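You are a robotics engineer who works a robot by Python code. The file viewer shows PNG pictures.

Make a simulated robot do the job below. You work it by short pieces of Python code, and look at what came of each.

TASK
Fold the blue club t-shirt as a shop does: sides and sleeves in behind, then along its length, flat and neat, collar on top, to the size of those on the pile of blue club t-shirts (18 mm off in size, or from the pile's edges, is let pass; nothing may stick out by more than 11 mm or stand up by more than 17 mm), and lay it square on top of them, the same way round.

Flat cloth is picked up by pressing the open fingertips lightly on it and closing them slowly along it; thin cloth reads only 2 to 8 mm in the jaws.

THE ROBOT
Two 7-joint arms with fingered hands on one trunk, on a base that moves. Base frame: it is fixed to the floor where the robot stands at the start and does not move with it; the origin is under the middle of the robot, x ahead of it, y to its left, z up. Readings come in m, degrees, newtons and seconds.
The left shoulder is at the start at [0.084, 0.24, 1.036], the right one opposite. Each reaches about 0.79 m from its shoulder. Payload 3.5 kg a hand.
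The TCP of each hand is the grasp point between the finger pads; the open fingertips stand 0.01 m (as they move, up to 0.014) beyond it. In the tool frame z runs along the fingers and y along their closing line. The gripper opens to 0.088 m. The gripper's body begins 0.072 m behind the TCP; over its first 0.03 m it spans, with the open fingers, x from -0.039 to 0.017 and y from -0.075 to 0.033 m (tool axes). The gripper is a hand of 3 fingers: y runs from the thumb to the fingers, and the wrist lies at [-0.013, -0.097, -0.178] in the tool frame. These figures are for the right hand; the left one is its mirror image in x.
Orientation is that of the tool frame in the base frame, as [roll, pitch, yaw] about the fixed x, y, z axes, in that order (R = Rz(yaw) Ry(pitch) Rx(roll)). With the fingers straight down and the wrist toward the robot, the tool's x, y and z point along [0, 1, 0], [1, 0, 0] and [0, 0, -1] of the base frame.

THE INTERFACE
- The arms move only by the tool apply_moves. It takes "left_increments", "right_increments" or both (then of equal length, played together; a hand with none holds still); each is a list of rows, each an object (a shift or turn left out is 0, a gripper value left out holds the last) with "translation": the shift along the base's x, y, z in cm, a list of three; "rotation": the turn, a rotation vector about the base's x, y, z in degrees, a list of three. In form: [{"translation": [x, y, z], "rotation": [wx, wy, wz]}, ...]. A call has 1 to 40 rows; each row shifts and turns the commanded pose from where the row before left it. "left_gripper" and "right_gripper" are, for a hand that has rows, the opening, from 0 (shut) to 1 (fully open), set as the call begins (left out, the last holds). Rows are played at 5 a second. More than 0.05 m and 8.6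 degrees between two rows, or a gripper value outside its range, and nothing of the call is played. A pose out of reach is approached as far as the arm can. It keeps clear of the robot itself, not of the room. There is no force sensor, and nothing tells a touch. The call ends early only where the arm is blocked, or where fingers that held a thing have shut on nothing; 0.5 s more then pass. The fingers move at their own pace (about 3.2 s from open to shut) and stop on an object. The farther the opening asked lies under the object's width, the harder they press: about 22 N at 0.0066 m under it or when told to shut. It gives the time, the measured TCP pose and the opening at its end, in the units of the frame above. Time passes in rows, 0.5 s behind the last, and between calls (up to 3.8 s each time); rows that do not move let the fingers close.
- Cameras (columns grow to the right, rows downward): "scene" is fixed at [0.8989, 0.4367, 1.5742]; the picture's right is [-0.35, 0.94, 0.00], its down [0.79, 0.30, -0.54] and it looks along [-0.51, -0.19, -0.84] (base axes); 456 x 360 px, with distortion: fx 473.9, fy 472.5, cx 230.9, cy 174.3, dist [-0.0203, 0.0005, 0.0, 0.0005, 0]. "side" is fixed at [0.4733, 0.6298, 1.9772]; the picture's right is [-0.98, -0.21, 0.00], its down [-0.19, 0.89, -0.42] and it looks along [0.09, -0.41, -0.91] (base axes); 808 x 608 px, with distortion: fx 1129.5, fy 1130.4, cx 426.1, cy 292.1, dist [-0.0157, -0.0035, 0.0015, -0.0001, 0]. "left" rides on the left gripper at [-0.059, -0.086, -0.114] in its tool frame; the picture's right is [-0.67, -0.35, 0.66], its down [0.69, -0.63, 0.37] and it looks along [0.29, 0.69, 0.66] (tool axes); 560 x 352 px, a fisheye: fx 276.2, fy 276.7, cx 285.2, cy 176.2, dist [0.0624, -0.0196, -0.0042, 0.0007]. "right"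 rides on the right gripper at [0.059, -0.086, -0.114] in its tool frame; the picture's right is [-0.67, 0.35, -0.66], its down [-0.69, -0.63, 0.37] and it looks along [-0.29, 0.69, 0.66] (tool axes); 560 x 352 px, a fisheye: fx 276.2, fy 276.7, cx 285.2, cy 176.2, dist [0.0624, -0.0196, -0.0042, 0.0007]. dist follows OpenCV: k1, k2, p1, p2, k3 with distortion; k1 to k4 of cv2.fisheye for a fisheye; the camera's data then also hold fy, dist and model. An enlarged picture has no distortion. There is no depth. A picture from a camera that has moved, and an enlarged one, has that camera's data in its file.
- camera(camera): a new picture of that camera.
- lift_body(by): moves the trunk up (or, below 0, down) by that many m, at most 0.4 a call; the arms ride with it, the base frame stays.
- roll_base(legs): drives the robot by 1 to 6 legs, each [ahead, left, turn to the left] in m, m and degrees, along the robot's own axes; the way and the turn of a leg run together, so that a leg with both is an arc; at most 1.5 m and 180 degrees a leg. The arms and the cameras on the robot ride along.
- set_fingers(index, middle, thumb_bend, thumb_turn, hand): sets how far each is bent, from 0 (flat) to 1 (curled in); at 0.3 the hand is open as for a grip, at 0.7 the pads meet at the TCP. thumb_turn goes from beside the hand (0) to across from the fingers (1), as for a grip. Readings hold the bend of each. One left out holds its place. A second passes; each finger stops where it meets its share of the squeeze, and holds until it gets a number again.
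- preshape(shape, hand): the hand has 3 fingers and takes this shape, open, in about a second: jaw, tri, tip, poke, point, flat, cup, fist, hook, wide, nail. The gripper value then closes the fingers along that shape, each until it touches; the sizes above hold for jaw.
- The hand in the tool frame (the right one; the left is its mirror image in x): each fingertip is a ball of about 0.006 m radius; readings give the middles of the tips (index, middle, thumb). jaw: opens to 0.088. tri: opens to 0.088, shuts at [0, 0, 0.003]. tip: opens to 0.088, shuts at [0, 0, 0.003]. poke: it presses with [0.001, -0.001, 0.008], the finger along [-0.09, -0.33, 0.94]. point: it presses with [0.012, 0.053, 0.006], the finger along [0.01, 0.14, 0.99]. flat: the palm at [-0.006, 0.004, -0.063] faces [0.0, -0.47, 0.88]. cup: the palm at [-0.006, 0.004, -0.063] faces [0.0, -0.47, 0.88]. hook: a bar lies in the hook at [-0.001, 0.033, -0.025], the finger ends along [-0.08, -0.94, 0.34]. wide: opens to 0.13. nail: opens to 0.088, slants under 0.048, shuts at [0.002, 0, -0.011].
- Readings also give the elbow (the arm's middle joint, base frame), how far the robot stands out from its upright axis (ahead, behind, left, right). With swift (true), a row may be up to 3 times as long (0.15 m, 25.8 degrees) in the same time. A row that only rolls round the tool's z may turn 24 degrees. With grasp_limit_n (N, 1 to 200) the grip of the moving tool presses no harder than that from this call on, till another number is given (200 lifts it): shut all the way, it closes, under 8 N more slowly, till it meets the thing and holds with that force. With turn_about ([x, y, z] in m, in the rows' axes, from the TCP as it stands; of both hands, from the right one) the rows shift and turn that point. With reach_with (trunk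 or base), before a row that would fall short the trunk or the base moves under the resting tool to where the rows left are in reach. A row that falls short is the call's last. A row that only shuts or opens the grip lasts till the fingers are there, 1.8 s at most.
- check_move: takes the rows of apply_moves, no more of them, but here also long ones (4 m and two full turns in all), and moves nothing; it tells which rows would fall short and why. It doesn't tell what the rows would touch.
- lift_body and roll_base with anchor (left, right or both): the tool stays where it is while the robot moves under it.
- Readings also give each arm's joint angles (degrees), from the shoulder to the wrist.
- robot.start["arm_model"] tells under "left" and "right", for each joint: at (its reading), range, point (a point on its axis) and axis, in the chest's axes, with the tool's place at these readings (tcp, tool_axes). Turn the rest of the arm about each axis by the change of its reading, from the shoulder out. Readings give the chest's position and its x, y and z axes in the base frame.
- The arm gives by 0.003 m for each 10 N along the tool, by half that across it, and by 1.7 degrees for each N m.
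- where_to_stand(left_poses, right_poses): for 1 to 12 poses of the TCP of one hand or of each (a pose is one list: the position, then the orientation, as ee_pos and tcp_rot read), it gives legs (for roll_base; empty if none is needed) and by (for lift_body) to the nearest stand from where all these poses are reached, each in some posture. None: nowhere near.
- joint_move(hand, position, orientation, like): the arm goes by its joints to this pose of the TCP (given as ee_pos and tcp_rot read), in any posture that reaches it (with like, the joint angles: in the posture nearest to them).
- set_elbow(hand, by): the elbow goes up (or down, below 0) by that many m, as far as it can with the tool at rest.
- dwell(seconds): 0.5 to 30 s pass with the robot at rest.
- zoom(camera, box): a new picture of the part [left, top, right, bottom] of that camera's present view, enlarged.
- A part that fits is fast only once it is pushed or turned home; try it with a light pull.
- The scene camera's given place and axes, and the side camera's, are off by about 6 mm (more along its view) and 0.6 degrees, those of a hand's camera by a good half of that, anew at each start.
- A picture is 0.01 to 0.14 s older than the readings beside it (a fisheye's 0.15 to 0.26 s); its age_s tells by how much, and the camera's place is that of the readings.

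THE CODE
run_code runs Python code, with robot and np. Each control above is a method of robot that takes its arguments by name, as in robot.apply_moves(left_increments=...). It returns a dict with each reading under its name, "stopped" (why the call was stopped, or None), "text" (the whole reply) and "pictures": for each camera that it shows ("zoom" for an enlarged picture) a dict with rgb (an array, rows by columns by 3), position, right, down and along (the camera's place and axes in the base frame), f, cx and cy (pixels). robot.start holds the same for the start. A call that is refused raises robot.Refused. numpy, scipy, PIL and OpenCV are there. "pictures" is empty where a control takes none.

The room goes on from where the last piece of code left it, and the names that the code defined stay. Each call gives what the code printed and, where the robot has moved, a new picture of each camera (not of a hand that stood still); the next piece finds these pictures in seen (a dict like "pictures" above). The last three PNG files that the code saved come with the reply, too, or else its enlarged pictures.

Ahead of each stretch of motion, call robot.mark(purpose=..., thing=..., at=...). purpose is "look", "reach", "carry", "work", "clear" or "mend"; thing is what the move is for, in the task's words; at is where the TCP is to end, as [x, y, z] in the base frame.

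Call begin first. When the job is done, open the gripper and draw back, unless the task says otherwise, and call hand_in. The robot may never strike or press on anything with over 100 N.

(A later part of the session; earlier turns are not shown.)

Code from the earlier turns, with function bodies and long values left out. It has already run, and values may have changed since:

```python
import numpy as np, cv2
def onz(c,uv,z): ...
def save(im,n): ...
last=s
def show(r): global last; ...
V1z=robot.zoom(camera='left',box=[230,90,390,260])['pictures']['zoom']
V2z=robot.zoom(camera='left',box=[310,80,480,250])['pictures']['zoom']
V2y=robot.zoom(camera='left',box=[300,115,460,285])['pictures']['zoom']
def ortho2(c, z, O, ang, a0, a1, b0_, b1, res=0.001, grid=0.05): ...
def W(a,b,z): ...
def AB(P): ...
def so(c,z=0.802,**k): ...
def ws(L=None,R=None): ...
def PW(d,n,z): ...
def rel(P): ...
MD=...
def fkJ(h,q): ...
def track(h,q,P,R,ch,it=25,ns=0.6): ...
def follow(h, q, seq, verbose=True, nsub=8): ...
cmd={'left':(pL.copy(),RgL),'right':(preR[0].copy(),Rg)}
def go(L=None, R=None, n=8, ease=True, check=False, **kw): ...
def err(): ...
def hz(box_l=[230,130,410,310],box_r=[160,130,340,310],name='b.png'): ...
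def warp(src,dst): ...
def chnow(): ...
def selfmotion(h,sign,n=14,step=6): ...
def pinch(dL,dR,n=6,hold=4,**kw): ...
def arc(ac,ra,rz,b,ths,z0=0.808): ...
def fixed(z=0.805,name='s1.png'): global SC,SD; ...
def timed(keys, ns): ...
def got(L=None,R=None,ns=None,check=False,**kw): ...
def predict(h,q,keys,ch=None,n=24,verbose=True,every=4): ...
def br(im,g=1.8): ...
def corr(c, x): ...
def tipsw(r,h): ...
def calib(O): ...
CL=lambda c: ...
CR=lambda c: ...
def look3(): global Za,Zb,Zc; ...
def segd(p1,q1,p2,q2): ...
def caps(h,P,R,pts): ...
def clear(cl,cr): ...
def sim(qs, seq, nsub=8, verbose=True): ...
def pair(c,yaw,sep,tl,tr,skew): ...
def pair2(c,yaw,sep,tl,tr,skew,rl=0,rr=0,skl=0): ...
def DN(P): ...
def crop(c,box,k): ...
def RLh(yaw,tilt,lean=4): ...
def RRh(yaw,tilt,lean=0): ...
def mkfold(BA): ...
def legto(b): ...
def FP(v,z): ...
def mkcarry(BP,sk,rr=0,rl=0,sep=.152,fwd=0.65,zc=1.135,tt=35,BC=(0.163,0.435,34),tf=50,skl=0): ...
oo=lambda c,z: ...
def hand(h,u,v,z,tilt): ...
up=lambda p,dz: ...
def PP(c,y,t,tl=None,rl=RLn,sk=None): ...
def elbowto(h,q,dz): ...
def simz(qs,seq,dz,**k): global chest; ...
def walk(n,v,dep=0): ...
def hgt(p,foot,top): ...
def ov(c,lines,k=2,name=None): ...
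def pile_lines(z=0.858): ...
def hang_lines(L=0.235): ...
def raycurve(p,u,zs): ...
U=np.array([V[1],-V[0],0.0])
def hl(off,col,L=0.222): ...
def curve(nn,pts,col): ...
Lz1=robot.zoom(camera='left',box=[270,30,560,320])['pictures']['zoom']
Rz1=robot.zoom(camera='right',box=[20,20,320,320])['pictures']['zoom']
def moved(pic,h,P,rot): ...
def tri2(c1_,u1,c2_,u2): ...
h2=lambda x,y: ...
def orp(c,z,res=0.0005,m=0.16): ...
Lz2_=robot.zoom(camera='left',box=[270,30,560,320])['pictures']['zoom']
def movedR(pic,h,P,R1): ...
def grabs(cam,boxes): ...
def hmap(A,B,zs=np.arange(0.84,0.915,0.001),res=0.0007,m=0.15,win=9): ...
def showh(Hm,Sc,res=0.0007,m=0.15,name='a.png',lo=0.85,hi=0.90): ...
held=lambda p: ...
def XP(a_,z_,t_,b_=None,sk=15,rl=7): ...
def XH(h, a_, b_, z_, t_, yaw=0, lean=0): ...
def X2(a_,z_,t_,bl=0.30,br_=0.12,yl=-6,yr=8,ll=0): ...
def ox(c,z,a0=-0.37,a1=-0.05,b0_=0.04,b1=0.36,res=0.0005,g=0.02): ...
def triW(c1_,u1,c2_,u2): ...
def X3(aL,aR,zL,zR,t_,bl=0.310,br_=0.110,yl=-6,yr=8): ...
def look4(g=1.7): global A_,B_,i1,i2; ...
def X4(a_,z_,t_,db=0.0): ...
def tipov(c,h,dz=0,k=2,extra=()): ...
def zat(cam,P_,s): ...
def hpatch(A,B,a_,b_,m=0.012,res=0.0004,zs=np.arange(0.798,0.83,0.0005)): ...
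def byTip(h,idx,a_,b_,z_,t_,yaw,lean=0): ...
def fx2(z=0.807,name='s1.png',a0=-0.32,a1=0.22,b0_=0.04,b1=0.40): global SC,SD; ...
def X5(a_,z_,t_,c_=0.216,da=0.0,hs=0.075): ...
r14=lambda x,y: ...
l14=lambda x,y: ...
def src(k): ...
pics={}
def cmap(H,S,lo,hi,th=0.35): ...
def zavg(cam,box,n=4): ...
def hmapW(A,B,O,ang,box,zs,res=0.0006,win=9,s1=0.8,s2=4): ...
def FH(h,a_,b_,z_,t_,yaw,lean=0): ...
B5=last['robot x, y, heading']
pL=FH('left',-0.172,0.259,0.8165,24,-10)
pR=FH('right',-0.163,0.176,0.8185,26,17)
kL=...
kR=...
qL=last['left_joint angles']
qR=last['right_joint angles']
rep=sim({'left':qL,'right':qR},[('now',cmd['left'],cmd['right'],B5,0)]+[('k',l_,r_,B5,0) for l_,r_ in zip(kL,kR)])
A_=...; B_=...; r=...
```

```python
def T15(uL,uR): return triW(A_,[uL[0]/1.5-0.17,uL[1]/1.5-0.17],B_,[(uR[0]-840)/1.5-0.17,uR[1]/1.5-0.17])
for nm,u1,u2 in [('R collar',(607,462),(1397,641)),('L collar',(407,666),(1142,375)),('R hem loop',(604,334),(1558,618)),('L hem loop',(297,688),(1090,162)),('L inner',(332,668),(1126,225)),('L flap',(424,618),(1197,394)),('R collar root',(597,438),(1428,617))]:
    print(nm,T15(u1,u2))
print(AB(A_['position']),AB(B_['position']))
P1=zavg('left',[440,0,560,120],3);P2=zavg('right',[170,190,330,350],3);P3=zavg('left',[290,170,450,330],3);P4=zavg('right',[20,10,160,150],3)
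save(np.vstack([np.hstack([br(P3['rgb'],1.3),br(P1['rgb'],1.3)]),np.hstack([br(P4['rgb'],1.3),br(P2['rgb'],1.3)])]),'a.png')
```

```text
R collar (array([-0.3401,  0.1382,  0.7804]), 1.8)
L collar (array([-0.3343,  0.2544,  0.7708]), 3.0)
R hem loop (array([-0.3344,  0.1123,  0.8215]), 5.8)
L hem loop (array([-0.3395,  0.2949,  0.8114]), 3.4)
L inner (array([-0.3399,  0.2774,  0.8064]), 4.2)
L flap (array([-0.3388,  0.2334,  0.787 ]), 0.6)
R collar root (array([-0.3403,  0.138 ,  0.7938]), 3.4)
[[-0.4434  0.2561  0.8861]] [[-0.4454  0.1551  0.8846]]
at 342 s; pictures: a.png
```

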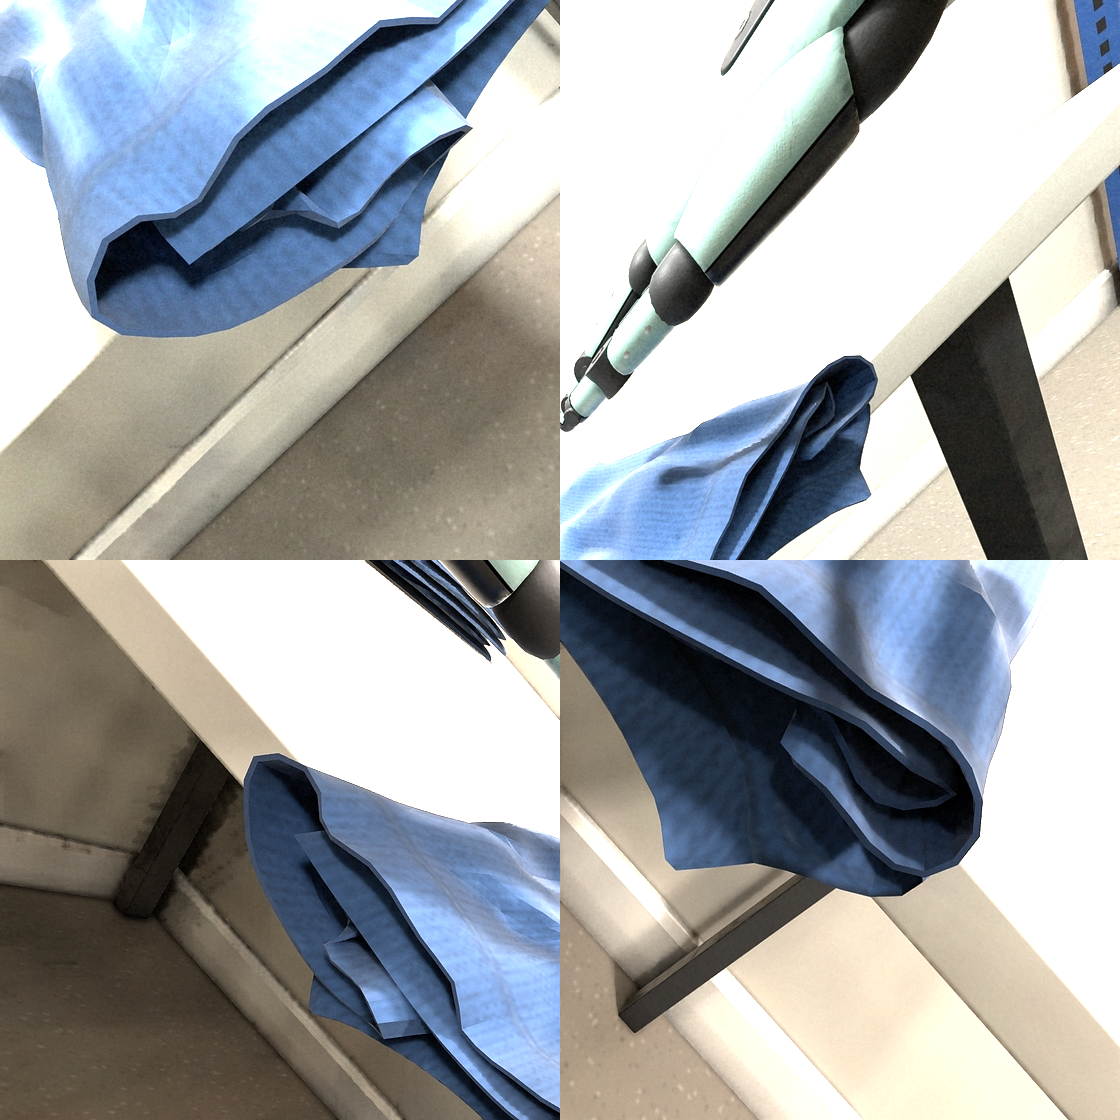

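```python
qL=last['left_joint angles'];qR=last['right_joint angles']
def X6(aL,aR,zL,zR,t_,bl=0.276,br_=0.124,yl=-7,yr=10): return XH('left',aL,bl,zL,t_,yl),XH('right',aR,br_,zR,t_,yr)
k1=X6(-0.364,-0.364,0.832,0.832,47,bl=0.280)
seq=[('now',cmd['left'],cmd['right'],B5,0),('look',*k1,B5,0),('pre',*X6(-0.335,-0.335,0.785,0.79,54),B5,0),('in',*X6(-0.295,-0.295,0.787,0.79,54),B5,0),('close',*X6(-0.312,-0.312,0.812,0.812,54),B5,0),('lift',*X6(-0.25,-0.25,0.98,0.98,15),B5,0)]
rep=sim({'left':qL,'right':qR},seq)
if all(c_>0.008 and i[h]['e']<6 and i[h]['m']>5 for _,i,c_,_ in rep[:2] for h in i):
    robot.mark(purpose='reach',thing='shoulders of the folded blue club t-shirt',at=W(-0.31,0.2,0.81).tolist())
    r=go(L=[k1[0]],R=[k1[1]],n=6)
    r=robot.preshape(shape='jaw',hand='left');r=robot.preshape(shape='jaw',hand='right');show(r)
    A_=zavg('left',[290,0,560,270],2);B_=zavg('right',[20,0,290,270],2)
    lines=[([W(-0.235,0.10,z_),W(-0.235,0.30,z_)],(255,0,0)) for z_ in (0.82,0.83,0.84,0.85)]+[([W(-0.235,b_,0.8),W(-0.235,b_,0.85)],(255,255,0)) for b_ in np.arange(0.10,0.301,0.04)]
    half=lambda c:dict(c,rgb=(c['rgb']*0.55).astype(np.uint8))
    ov(half(A_),lines,name='a.png');ov(half(B_),lines,name='b.png');print(AB(A_['position']),AB(B_['position']))
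```

```text
now       gap 42 l [96, 63, -96, 119, 30, -72, 124] e0 m25 el[0.18, 0.65, 1.06] zmin1.06 | r [78, 45, -69, 112, 32, -82, 105] e0 m32 el[0.15, -0.13, 0.95] zmin0.95
look      gap 30 l [81, 60, -94, 131, 10, -104, 142] e0 m13 el[0.17, 0.66, 0.99] zmin0.99 | r [65, 43, -72, 124, 4, -99, 119] e0 m20 el[0.12, -0.13, 0.89] zmin0.89
pre       gap 27 l [77, 53, -98, 116, -4, -102, 149] e0 m15 el[0.18, 0.63, 0.96] zmin0.96 | r [64, 41, -79, 111, -12, -92, 128] e0 m21 el[0.12, -0.12, 0.88] zmin0.88
in        gap 27 l [81, 51, -99, 109, -4, -95, 150] e0 m22 el[0.19, 0.62, 0.97] zmin0.96 | r [68, 40, -79, 104, -12, -85, 129] e0 m33 el[0.13, -0.12, 0.9] zmin0.88
close     gap 27 l [82, 54, -97, 116, -2, -98, 147] e0 m23 el[0.18, 0.63, 0.98] zmin0.97 | r [68, 42, -77, 110, -9, -89, 126] e0 m34 el[0.13, -0.12, 0.9] zmin0.90
lift      gap 17 l [121, 61, -94, 100, 78, -65, 91] e0 m24 el[0.18, 0.61, 1.16] zmin1.01 | r [101, 45, -61, 93, 75, -90, 88] e0 m30 el[0.19, -0.09, 1.07] zmin0.92
t 343.5 stopped None
left [0.3516, 0.3433, 0.8315] [133.1, 0.2, 79.8] w 0.0 bend [0.0, 0.0, 0.32, 0.0] q [81.2, 60.3, -93.3, 131.5, 9.2, -103.3, 141.5] el [0.167, 0.657, 0.992]
right [0.3434, 0.189, 0.8317] [133.0, -0.1, 96.9] w 0.0 bend [0.0, 0.0, 0.7, 0.0] q [65.3, 42.4, -71.7, 124.5, 4.7, -99.9, 118.4] el [0.12, -0.133, 0.892]
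base [-0.2031, 0.254, -3.4] chest [-0.1447, 0.2502, 1.0407] trunk [-0.126, 0.328]
  left ab [-0.3646  0.2794  0.8315] meas-cmd mm [-0.6 -0.6 -0.5] rot [-0.2  0.1 -0. ] tips z [0.9073 0.9089 0.8941]
  right ab [-0.3641  0.1249  0.8317] meas-cmd mm [-0.1  0.9 -0.3] rot [0.1 0.  0.1] tips z [0.9051 0.9077 0.8936]
t 345.3 stopped None
left [0.3518, 0.3434, 0.8314] [133.1, 0.2, 79.7] w 0.0868 bend [0.31, 0.3, 0.3, 0.97] q [81.2, 60.3, -93.3, 131.5, 9.2, -103.3, 141.5] el [0.167, 0.657, 0.993]
right [0.3434, 0.1888, 0.8322] [133.1, -0.1, 96.9] w 0.0821 bend [0.27, 0.28, 0.33, 0.89] q [65.3, 42.4, -71.6, 124.5, 4.8, -100.0, 118.3] el [0.121, -0.133, 0.892]
base [-0.2031, 0.254, -3.4] chest [-0.1447, 0.2501, 1.0407] trunk [-0.126, 0.328]
[[-0.5104  0.2445  0.8458]] [[-0.5125  0.1568  0.8447]]
at 345 s; pictures: scene, right, left, side, a.png, b.png
```

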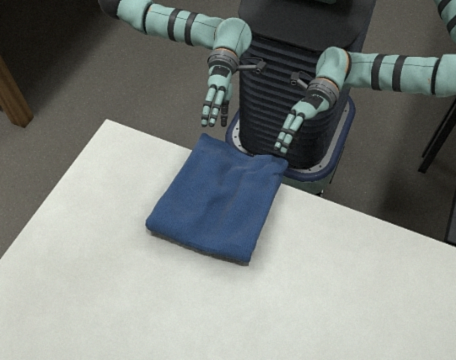

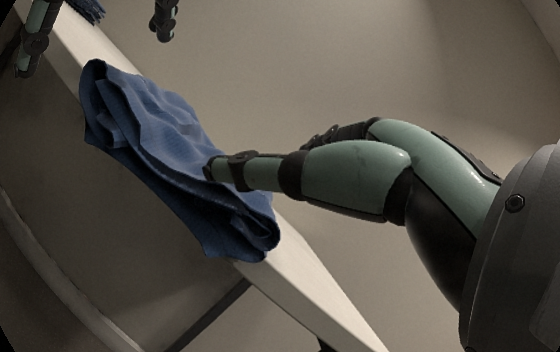

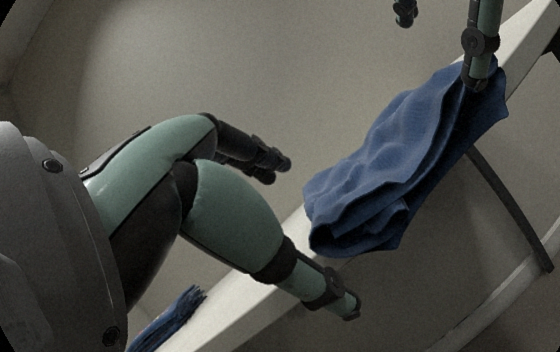

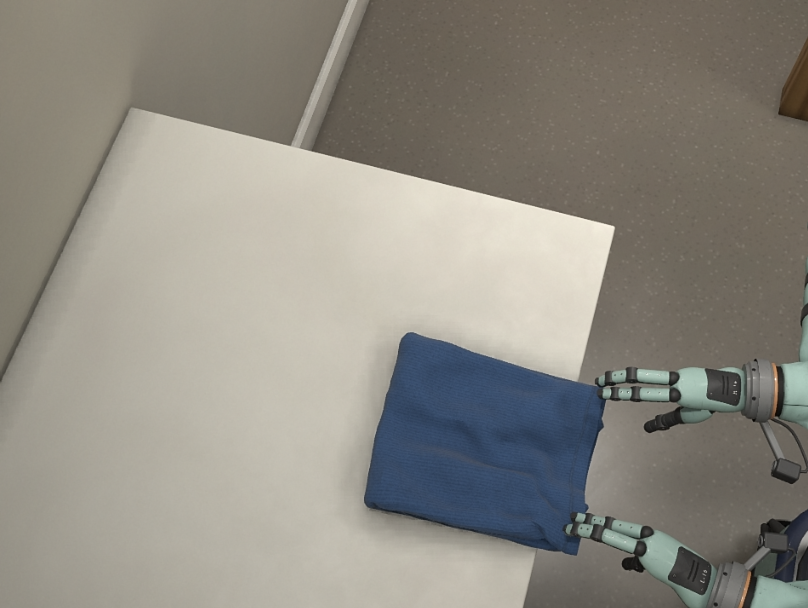

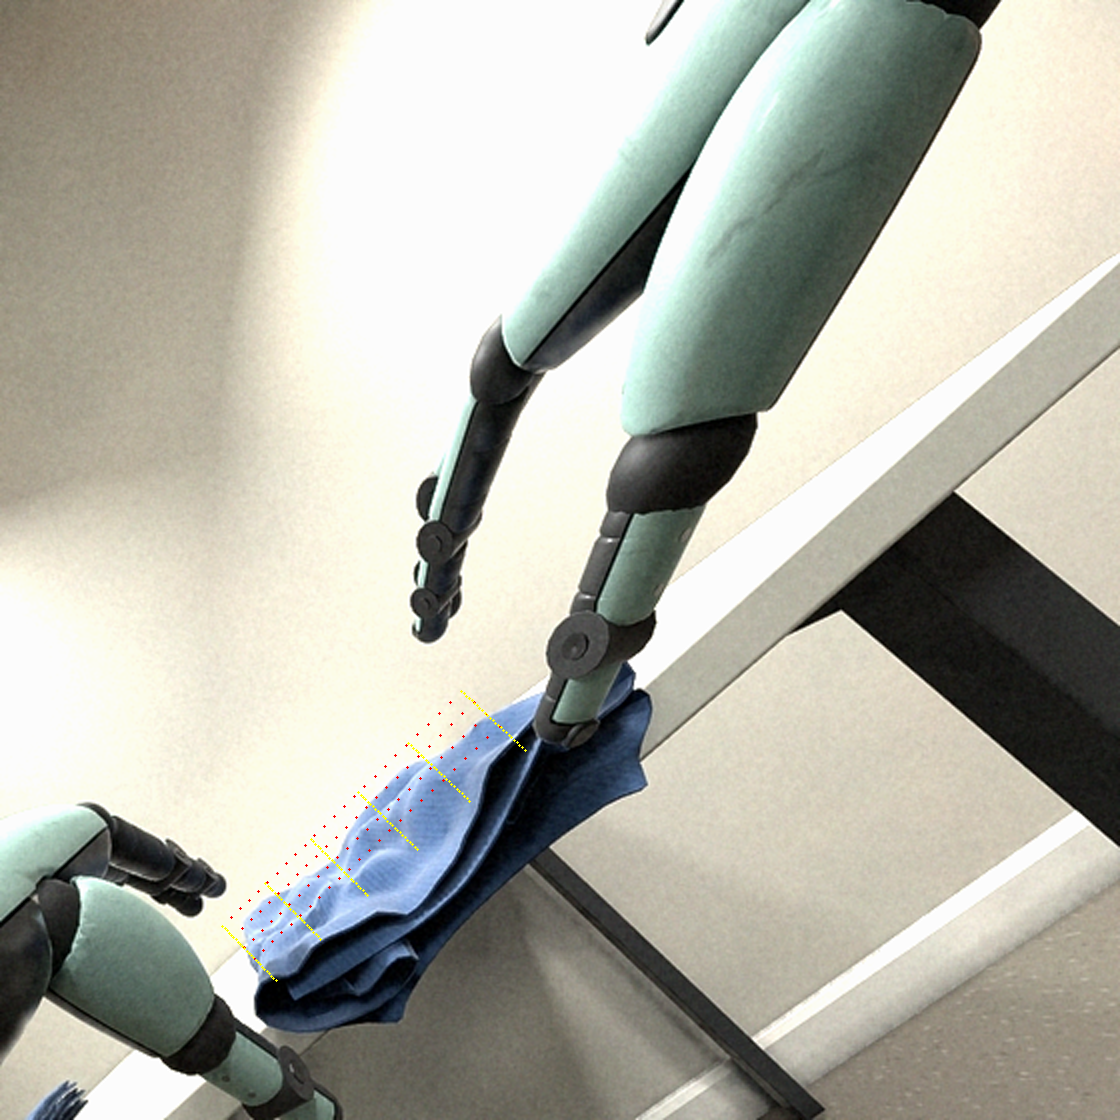

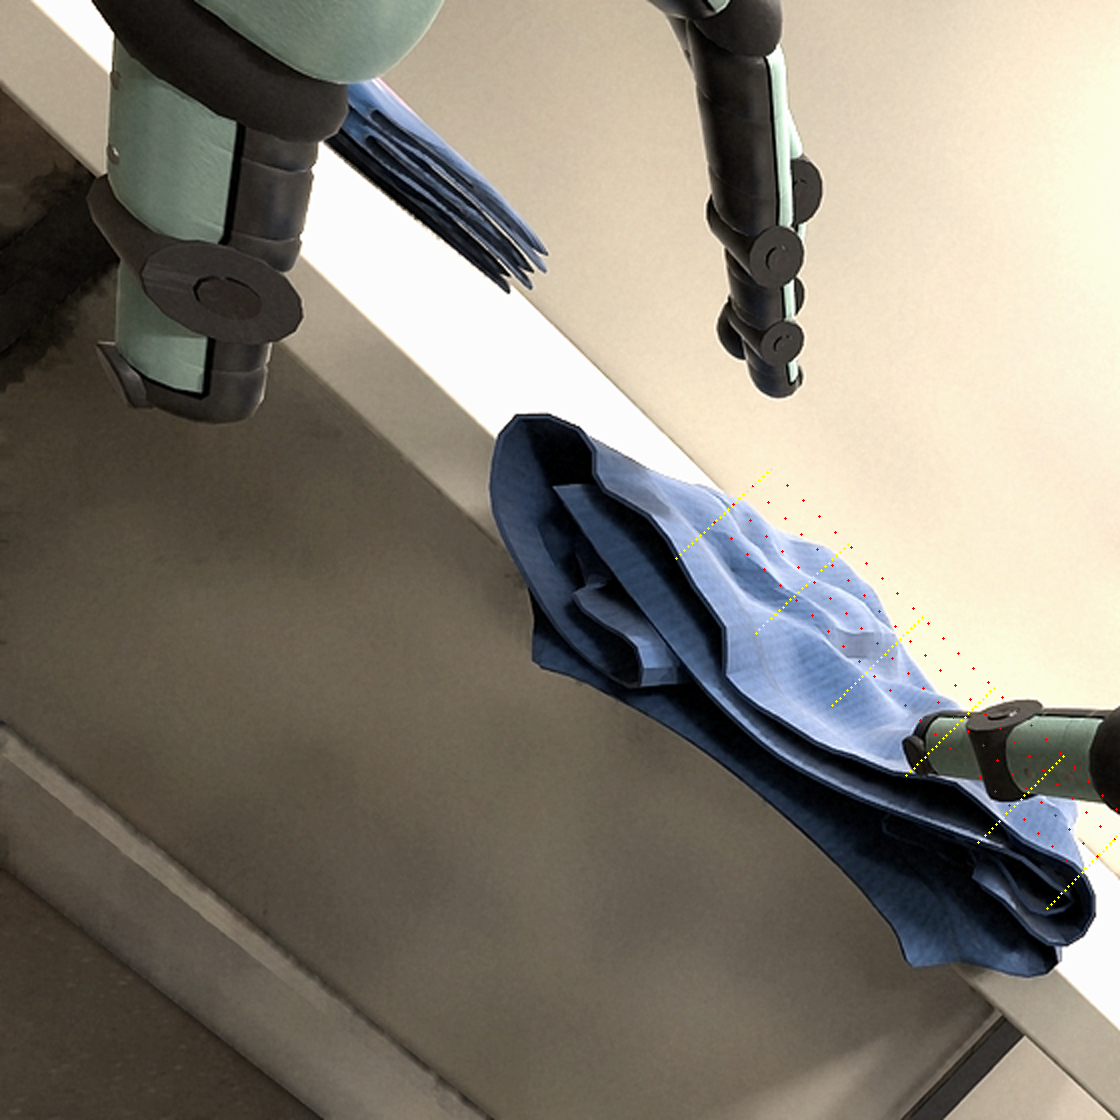

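```python
print(pics.keys().__len__())
q1=zat('left',PW(0,0,0.83),110);q2=zat('right',PW(0,0,0.83),80)
save(np.hstack([br(q1['rgb'],2.6),br(q2['rgb'],2.6)]),'a.png')
ims=[]
for c_ in (V1z,V2z,V2y,Lz1,Rz1,Lz2_):
    ims.append(cv2.resize(br(c_['rgb'],1.8),(520,520)))
save(np.vstack([np.hstack(ims[:3]),np.hstack(ims[3:])]),'b.png')
```

```text
77
at 345 s; pictures: a.png, b.png
```

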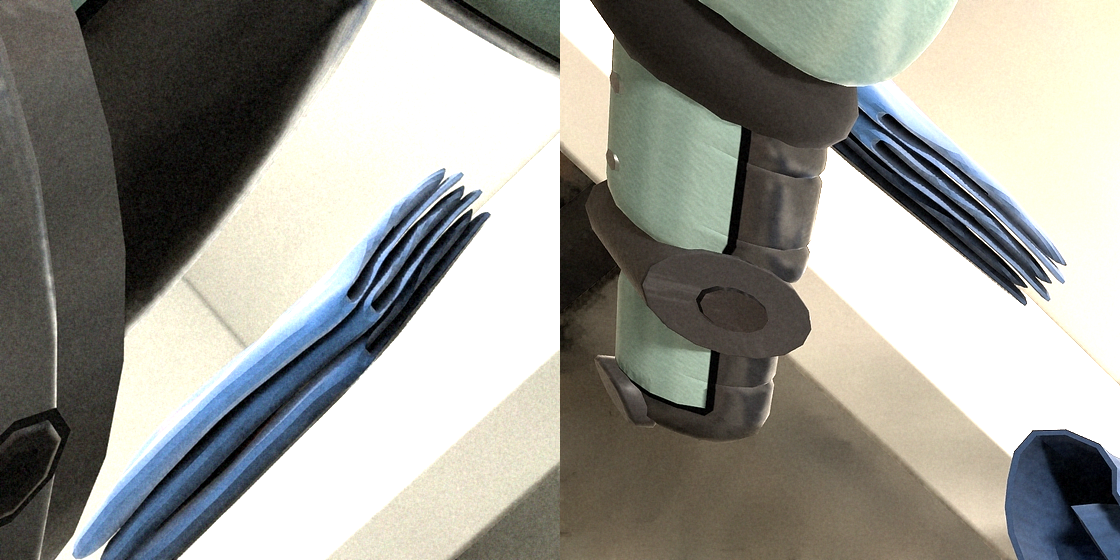

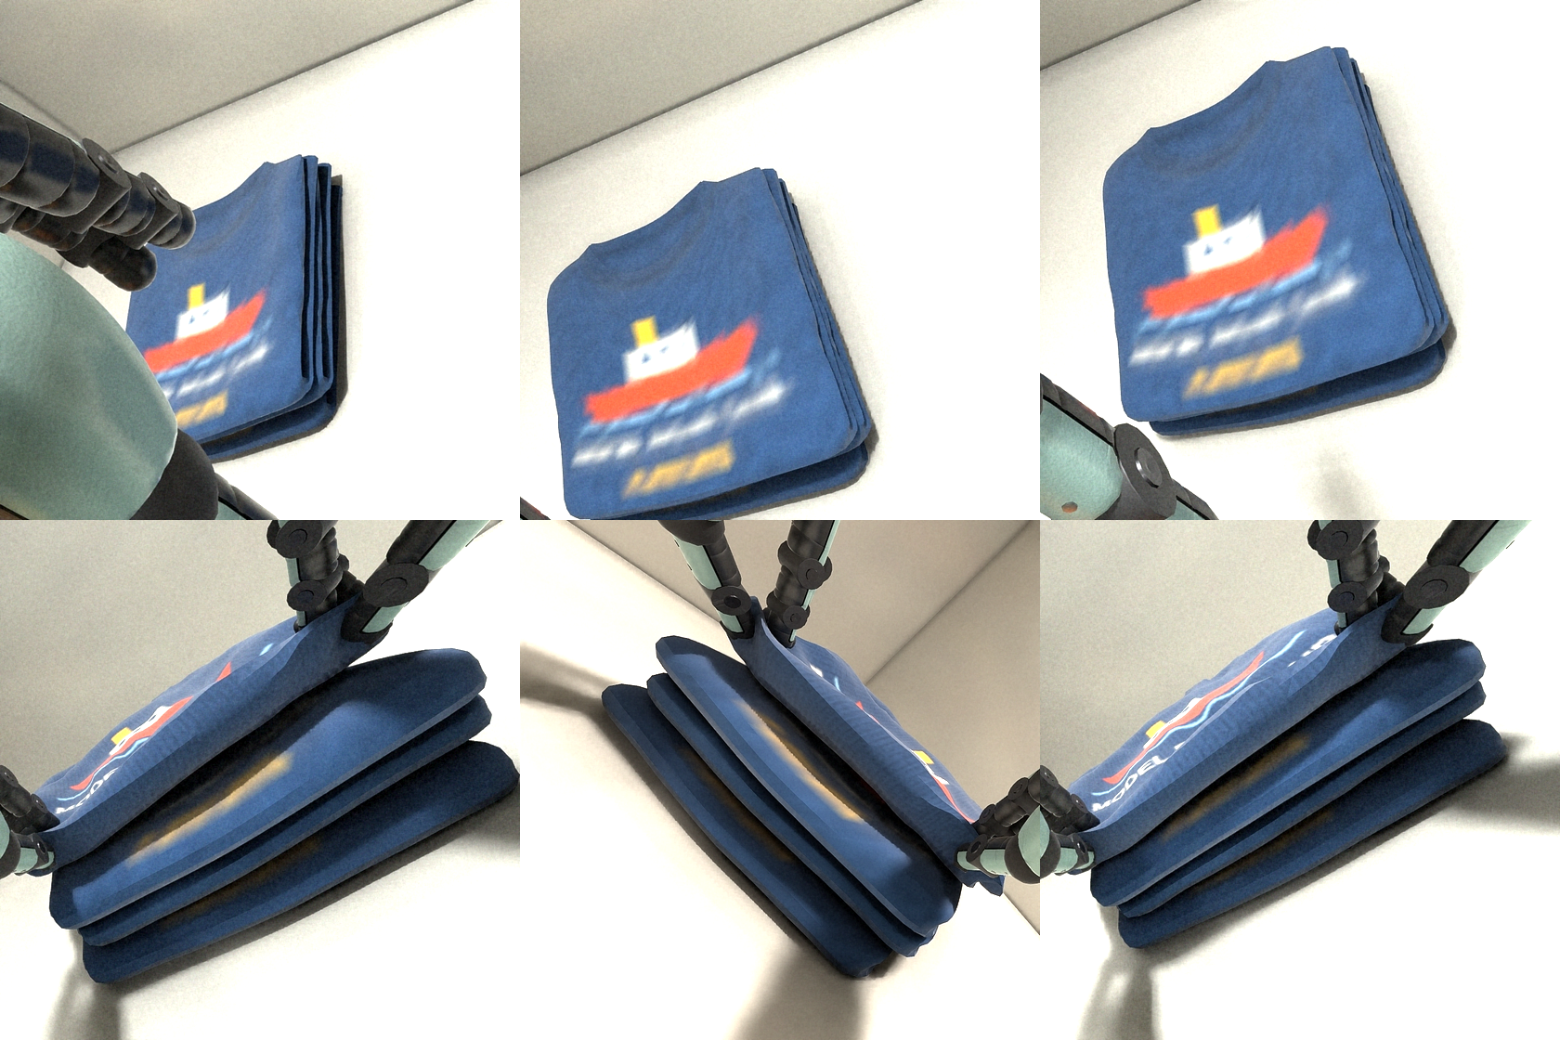

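```python
print(MD['left']['rg'].tolist())
qL=last['left_joint angles'];qR=last['right_joint angles']
for de in (0,-0.08):
  q1=elbowto('left',qL,de) if de else qL
  for t_ in (66,75):
    print('de',de,'tilt',t_)
    seq=[('now',cmd['left'],cmd['right'],B5,0),('pre',*X6(-0.345,-0.345,0.80,0.80,t_),B5,0),('in',*X6(-0.302,-0.302,0.802,0.802,t_),B5,0),('close',*X6(-0.306,-0.306,0.816,0.816,t_),B5,0),('l1',*X6(-0.28,-0.28,0.90,0.90,45),B5,0),('lift',*X6(-0.2,-0.2,1.0,1.0,20),B5,0)]
    rep=sim({'left':q1,'right':qR},seq)
    P_=X6(-0.302,-0.302,0.802,0.802,t_)
    print(robot.check_move(left_increments=timed([cmd['left'],seq[1][1],seq[2][1]],[8,4]),right_increments=timed([cmd['right'],seq[1][2],seq[2][2]],[8,4]))['text'][:400])
```

```text
[[-66.0, 170.0], [-23.0, 147.0], [-147.0, 147.0], [2.0, 144.0], [-164.0, 164.0], [-164.0, 164.0], [-172.0, 172.0]]
de 0 tilt 66
now       gap 30 l [81, 60, -93, 131, 9, -104, 142] e0 m13 el[0.17, 0.66, 0.99] zmin0.99 | r [65, 43, -72, 124, 4, -99, 119] e0 m20 el[0.12, -0.13, 0.89] zmin0.89
pre       gap 26 l [73, 51, -98, 114, -15, -111, 154] e0 m15 el[0.17, 0.63, 0.93] zmin0.93 | r [62, 39, -82, 108, -27, -96, 135] e0 m21 el[0.11, -0.12, 0.87] zmin0.87
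in        gap 26 l [77, 49, -98, 106, -15, -104, 156] e0 m16 el[0.18, 0.62, 0.94] zmin0.93 | r [66, 38, -81, 101, -26, -91, 137] e0 m35 el[0.13, -0.11, 0.88] zmin0.87
close     gap 26 l [77, 51, -98, 109, -13, -104, 154] e0 m17 el[0.18, 0.63, 0.95] zmin0.95 | r [66, 39, -80, 104, -24, -91, 135] e0 m35 el[0.13, -0.12, 0.89] zmin0.88
l1        gap 26 l [97, 62, -93, 120, 20, -85, 134] e0 m20 el[0.19, 0.64, 1.06] zmin0.97 | r [80, 46, -69, 114, 18, -87, 113] e0 m30 el[0.16, -0.13, 0.97] zmin0.89
lift      gap 19 l [122, 57, -96, 89, 75, -58, 86] e0 m26 el[0.19, 0.59, 1.16] zmin1.08 | r [104, 43, -64, 82, 69, -78, 80] e0 m32 el[0.19, -0.08, 1.08] zmin0.98
every row is in reach
left fingertips at the last pose, as now bent (base frame): [[0.434, 0.328, 0.844], [0.437, 0.341, 0.846], [0.394, 0.34, 0.755]]
right fingertips at the last pose, as now bent (base frame): [[0.427, 0.193, 0.851], [0.431, 0.179, 0.849], [0.391, 0.194, 0.762]]
de 0 tilt 75
now       gap 30 l [81, 60, -93, 131, 9, -104, 142] e0 m13 el[0.17, 0.66, 0.99] zmin0.99 | r [65, 43, -72, 124, 4, -99, 119] e0 m20 el[0.12, -0.13, 0.89] zmin0.89
pre       gap 24 l [69, 48, -98, 107, -23, -115, 159] e0 m13 el[0.16, 0.62, 0.91] zmin0.91 | r [60, 37, -83, 102, -37, -99, 142] e0 m21 el[0.11, -0.11, 0.85] zmin0.85
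in        gap 24 l [73, 46, -98, 100, -22, -109, 161] e0 m11 el[0.18, 0.61, 0.92] zmin0.91 | r [64, 35, -82, 94, -36, -94, 145] e0 m27 el[0.12, -0.1, 0.87] zmin0.86
close     gap 24 l [74, 48, -98, 103, -21, -110, 160] e0 m11 el[0.18, 0.62, 0.93] zmin0.92 | r [65, 37, -82, 98, -35, -95, 143] e0 m27 el[0.12, -0.11, 0.87] zmin0.87
l1        gap 25 l [97, 62, -93, 120, 20, -85, 134] e0 m15 el[0.19, 0.64, 1.06] zmin0.95 | r [80, 46, -68, 114, 18, -87, 113] e0 m30 el[0.16, -0.13, 0.97] zmin0.88
lift      gap 19 l [122, 57, -96, 89, 75, -58, 86] e0 m26 el[0.19, 0.59, 1.16] zmin1.08 | r [104, 43, -63, 82, 69, -79, 80] e0 m32 el[0.19, -0.08, 1.08] zmin0.98
every row is in reach
left fingertips at the last pose, as now bent (base frame): [[0.427, 0.329, 0.847], [0.43, 0.343, 0.849], [0.401, 0.338, 0.753]]
right fingertips at the last pose, as now bent (base frame): [[0.419, 0.192, 0.854], [0.423, 0.178, 0.852], [0.398, 0.195, 0.76]]
de -0.08 tilt 66
now       gap 30 l [59, 57, -68, 131, 1, -93, 119] e0 m13 el[0.13, 0.67, 0.91] zmin0.91 | r [65, 43, -72, 124, 4, -99, 119] e0 m20 el[0.12, -0.13, 0.89] zmin0.89
pre       gap 26 l [54, 50, -76, 114, -32, -91, 135] e0 m15 el[0.12, 0.65, 0.87] zmin0.87 | r [62, 39, -82, 108, -27, -96, 135] e0 m21 el[0.11, -0.12, 0.87] zmin0.87
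in        gap 26 l [58, 48, -75, 106, -31, -86, 137] e0 m31 el[0.13, 0.64, 0.88] zmin0.87 | r [66, 38, -81, 101, -26, -91, 137] e0 m35 el[0.13, -0.11, 0.88] zmin0.87
close     gap 26 l [59, 50, -74, 109, -29, -86, 135] e0 m35 el[0.13, 0.65, 0.89] zmin0.88 | r [66, 39, -80, 104, -24, -91, 135] e0 m35 el[0.13, -0.12, 0.89] zmin0.88
l1        gap 26 l [74, 58, -65, 120, 17, -82, 112] e0 m24 el[0.17, 0.66, 0.97] zmin0.90 | r [80, 46, -69, 114, 18, -87, 113] e0 m30 el[0.16, -0.13, 0.97] zmin0.89
lift      gap 19 l [101, 54, -63, 89, 71, -76, 79] e0 m26 el[0.21, 0.6, 1.08] zmin0.99 | r [104, 43, -64, 82, 69, -78, 80] e0 m32 el[0.19, -0.08, 1.08] zmin0.98
every row is in reach
left fingertips at the last pose, as now bent (base frame): [[0.434, 0.328, 0.844], [0.437, 0.341, 0.846], [0.394, 0.34, 0.755]]
right fingertips at the last pose, as now bent (base frame): [[0.427, 0.193, 0.851], [0.431, 0.179, 0.849], [0.391, 0.194, 0.762]]
de -0.08 tilt 75
now       gap 30 l [59, 57, -68, 131, 1, -93, 119] e0 m13 el[0.13, 0.67, 0.91] zmin0.91 | r [65, 43, -72, 124, 4, -99, 119] e0 m20 el[0.12, -0.13, 0.89] zmin0.89
pre       gap 24 l [52, 47, -77, 107, -43, -94, 143] e0 m15 el[0.11, 0.64, 0.86] zmin0.86 | r [60, 37, -83, 102, -37, -99, 142] e0 m21 el[0.11, -0.11, 0.85] zmin0.85
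in        gap 24 l [57, 45, -76, 100, -42, -90, 145] e0 m27 el[0.13, 0.63, 0.87] zmin0.86 | r [64, 35, -82, 94, -36, -94, 145] e0 m27 el[0.12, -0.1, 0.87] zmin0.86
close     gap 24 l [57, 47, -75, 103, -40, -90, 143] e0 m27 el[0.13, 0.64, 0.87] zmin0.87 | r [65, 37, -82, 98, -35, -95, 143] e0 m27 el[0.12, -0.11, 0.87] zmin0.87
l1        gap 25 l [74, 58, -64, 120, 17, -82, 112] e0 m24 el[0.17, 0.66, 0.97] zmin0.88 | r [80, 46, -68, 114, 18, -87, 113] e0 m30 el[0.16, -0.13, 0.97] zmin0.88
lift      gap 19 l [101, 54, -63, 89, 71, -77, 79] e0 m26 el[0.21, 0.6, 1.08] zmin0.99 | r [104, 43, -63, 82, 69, -79, 80] e0 m32 el[0.19, -0.08, 1.08] zmin0.98
every row is in reach
left fingertips at the last pose, as now bent (base frame): [[0.427, 0.329, 0.847], [0.43, 0.343, 0.849], [0.401, 0.338, 0.753]]
right fingertips at the last pose, as now bent (base frame): [[0.419, 0.192, 0.854], [0.423, 0.178, 0.852], [0.398, 0.195, 0.76]]
at 345 s; pictures: scene, side
```

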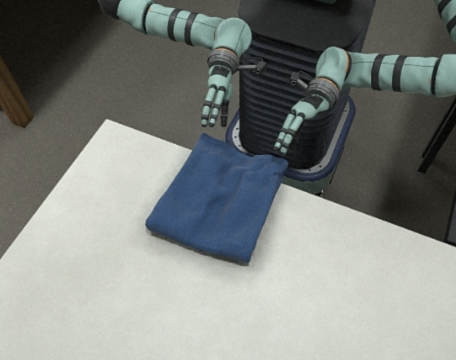

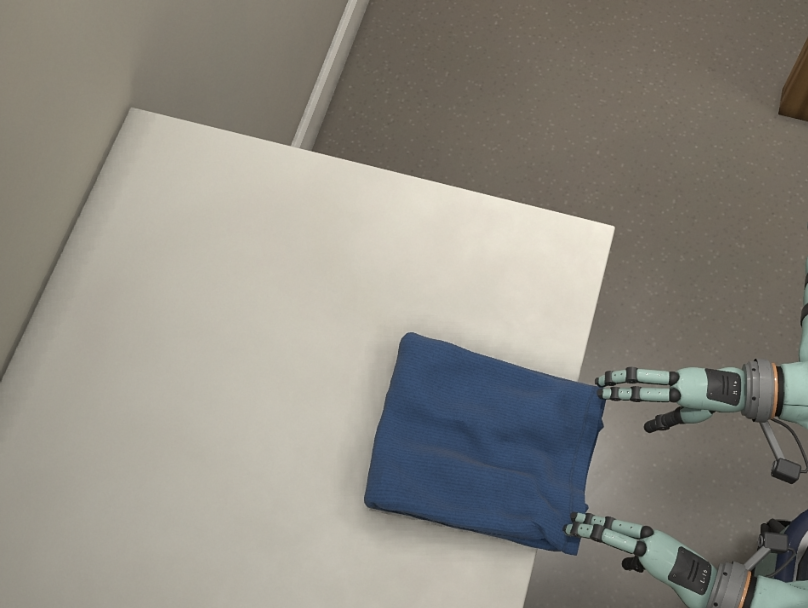

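```python
pre=X6(-0.345,-0.345,0.803,0.805,72,bl=0.278,br_=0.122)
r=go(L=[pre[0]],R=[pre[1]],n=7,left_gripper=1.0,right_gripper=1.0)
print(AB(tipsw(r,'left')),AB(tipsw(r,'right')))
A_=zavg('left',[270,60,560,350],3);B_=zavg('right',[10,60,300,350],3)
save(cv2.resize(br(np.hstack([A_['rgb'],B_['rgb']]),1.4),None,fx=1.5,fy=1.5,interpolation=cv2.INTER_CUBIC),'c.png');print(AB(A_['position']),AB(B_['position']))
```

```text
t 347.7 stopped None
left [0.3698, 0.3406, 0.8019] [108.2, 0.4, 79.7] w 0.0868 bend [0.31, 0.3, 0.3, 0.97] q [68.9, 50.3, -95.5, 111.5, -22.8, -111.4, 155.3] el [0.156, 0.634, 0.916]
right [0.3627, 0.1856, 0.8053] [107.9, 0.1, 97.1] w 0.0811 bend [0.31, 0.3, 0.34, 0.98] q [61.5, 38.1, -82.4, 105.8, -33.0, -98.4, 138.7] el [0.108, -0.119, 0.861]
base [-0.2031, 0.254, -3.4] chest [-0.1443, 0.25, 1.0398] trunk [-0.126, 0.328]
  left ab [-0.3462  0.2777  0.8019] meas-cmd mm [-1.3 -0.2 -1.1] rot [-0.4  0.3 -0.1] tips z [0.8463 0.8482 0.7545]
  right ab [-0.3447  0.1226  0.8053] meas-cmd mm [0.4 0.5 0.3] rot [-0.1 -0.1  0.3] tips z [0.8507 0.8525 0.7576]
[[-0.3292  0.2709  0.8463]
 [-0.3267  0.2842  0.8482]
 [-0.3604  0.2793  0.7545]] [[-0.3289  0.13    0.8507]
 [-0.3262  0.1162  0.8525]
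 [-0.3589  0.1193  0.7576]]
[[-0.4856  0.2415  0.7559]] [[-0.4851  0.1553  0.7566]]
at 351 s; pictures: scene, right, left, side, c.png
```

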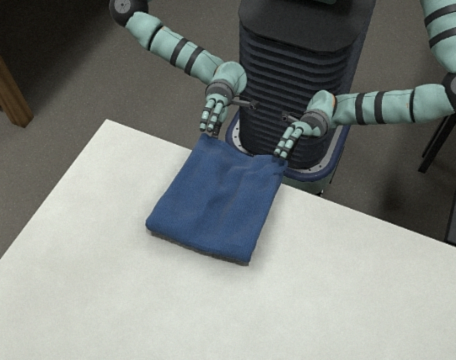

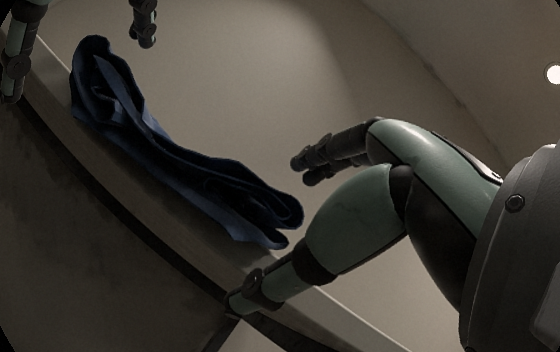

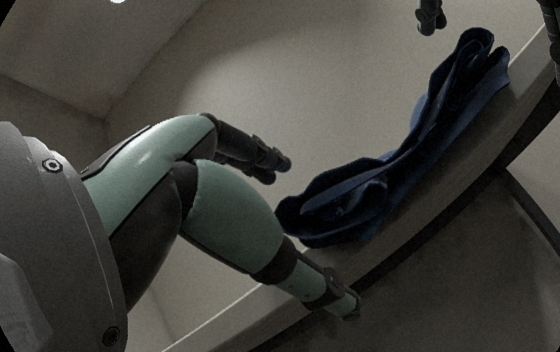

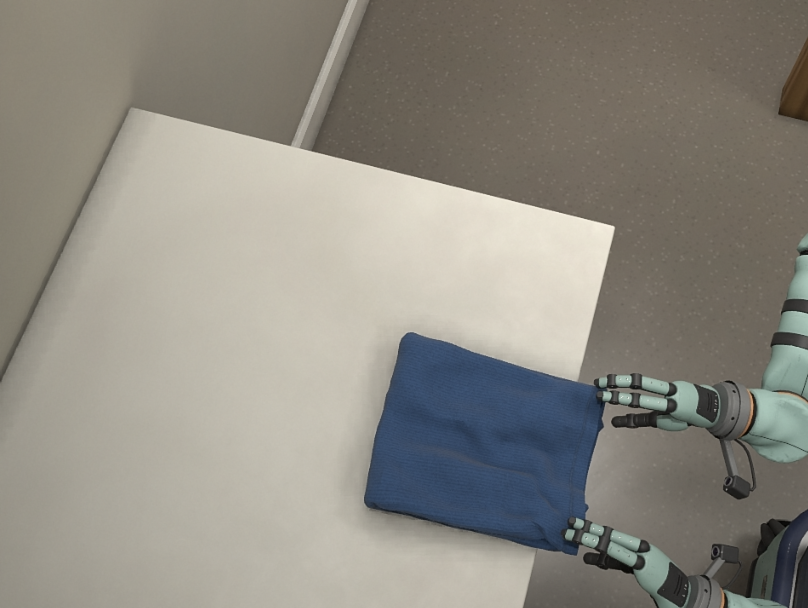

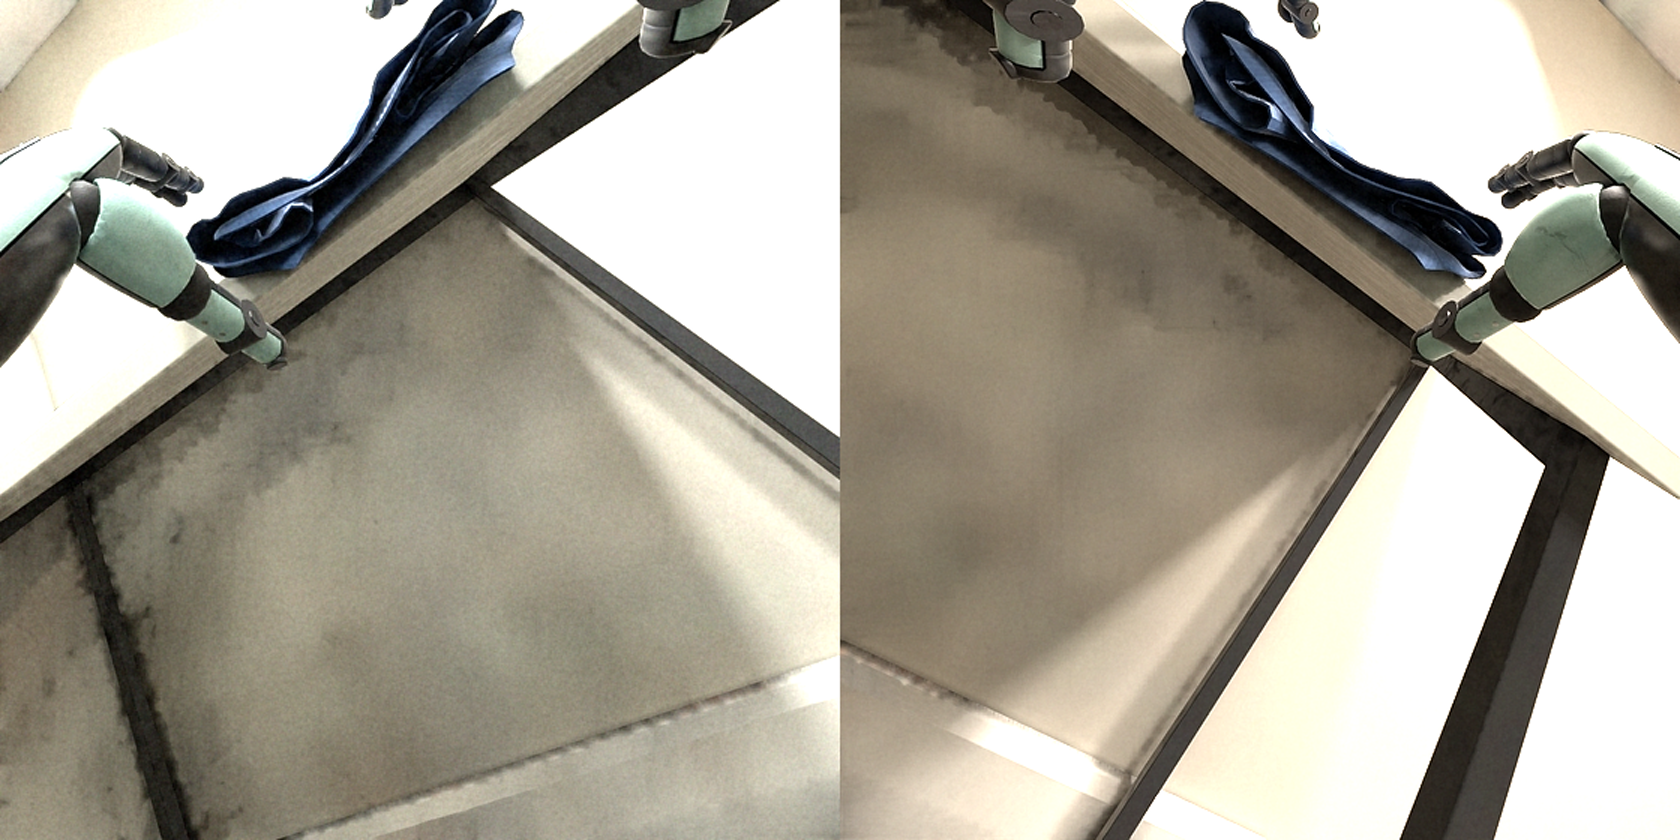

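```python
def gam(im,k=1.0): return np.clip(255*(im.astype(float)*k/200.)**0.6,0,255).astype(np.uint8)
LL=zavg('left',[265,150,395,280],5);RL=zavg('right',[55,25,175,145],5);LR=zavg('left',[425,15,535,125],5);RR=zavg('right',[195,150,325,280],5)
save(gam(np.vstack([np.hstack([LL['rgb'],RL['rgb']]),np.hstack([LR['rgb'],RR['rgb']])])),'a.png')
```

```text
at 363 s; pictures: a.png
```

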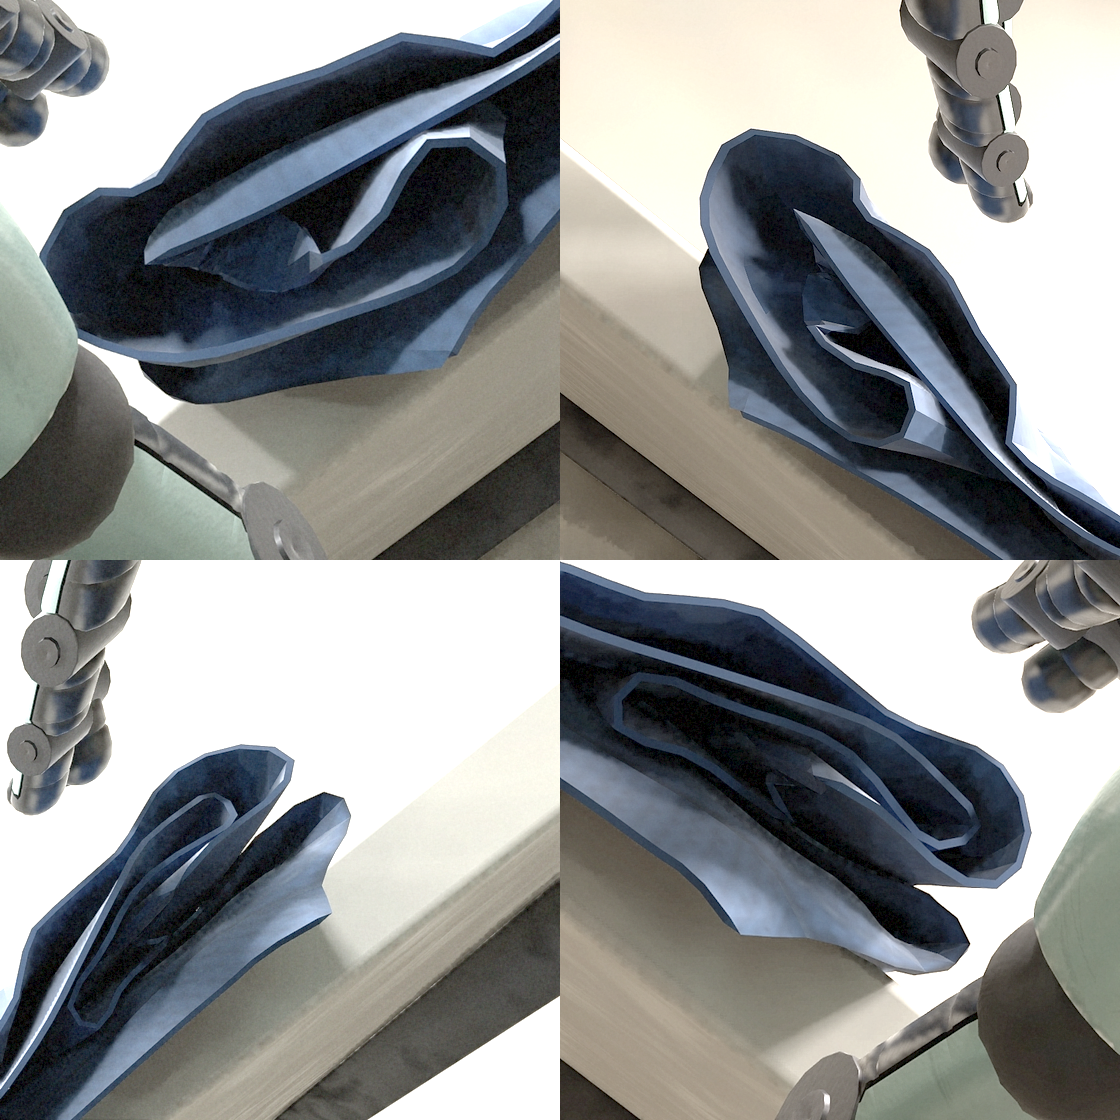

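```python
for nm,u1,u2 in [('L collar',(452,355),(183,415)),('L shoulder',(140,366),(146,250)),('L sh low',(175,398),(140,278)),('L hem outer',(45,270),(165,140)),('L hem inner',(146,262),(235,210))]:
    print(nm,triW(LL,u1,RL,u2))
for nm,u1,u2 in [('R collar',(330,355),(180,374)),('R shoulder',(346,240),(408,385)),('R sh flap',(327,233),(396,358)),('R hem outer',(276,190),(467,280)),('R hem inner',(234,252),(396,287))]:
    print(nm,triW(LR,u1,RR,u2))
# table's top front edge: ray hits on z=0.8 and on the plane a=-0.305
def ona(c,u,a_):
    o=np.array(c['position']);p_=onz(c,np.array([u],float),o[2]+0.05)[0];A0,A1=AB(o)[0],AB(p_)[0];return np.round(A0+(A1-A0)*(a_-A0[0])/(A1[0]-A0[0]),4)
print(ona(LR,(556,126),-0.305),ona(LR,(400,240),-0.305),ona(RL,(5,146),-0.305),ona(RL,(130,246),-0.305))
print(AB(onz(LR,np.array([[556,126],[400,240]],float),0.80)),AB(onz(RL,np.array([[5,146],[130,246]],float),0.80)))
fx2(0.80,a0=-0.38,a1=-0.08)
```

```text
L collar (array([-0.3307,  0.2542,  0.775 ]), 2.6)
L shoulder (array([-0.3179,  0.2947,  0.8008]), 3.8)
L sh low (array([-0.3116,  0.295 ,  0.7959]), 1.6)
L hem outer (array([-0.3433,  0.2903,  0.813 ]), 4.8)
L hem inner (array([-0.3336,  0.2802,  0.811 ]), 2.0)
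R collar (array([-0.3375,  0.1351,  0.7832]), 2.4)
R shoulder (array([-0.3261,  0.1051,  0.8031]), 5.8)
R sh flap (array([-0.3318,  0.1105,  0.8042]), 4.2)
R hem outer (array([-0.3357,  0.1094,  0.818 ]), 6.2)
R hem inner (array([-0.3225,  0.114 ,  0.8168]), 3.0)
[-0.305   0.0507  0.7959] [-0.305   0.0838  0.798 ] [-0.305   0.3374  0.8006] [-0.305   0.3072  0.8006]
[[-0.2863  0.031   0.8   ]
 [-0.2964  0.0763  0.8   ]] [[-0.3073  0.3351  0.8   ]
 [-0.3075  0.305   0.8   ]]
at 365 s; pictures: s1.png
```

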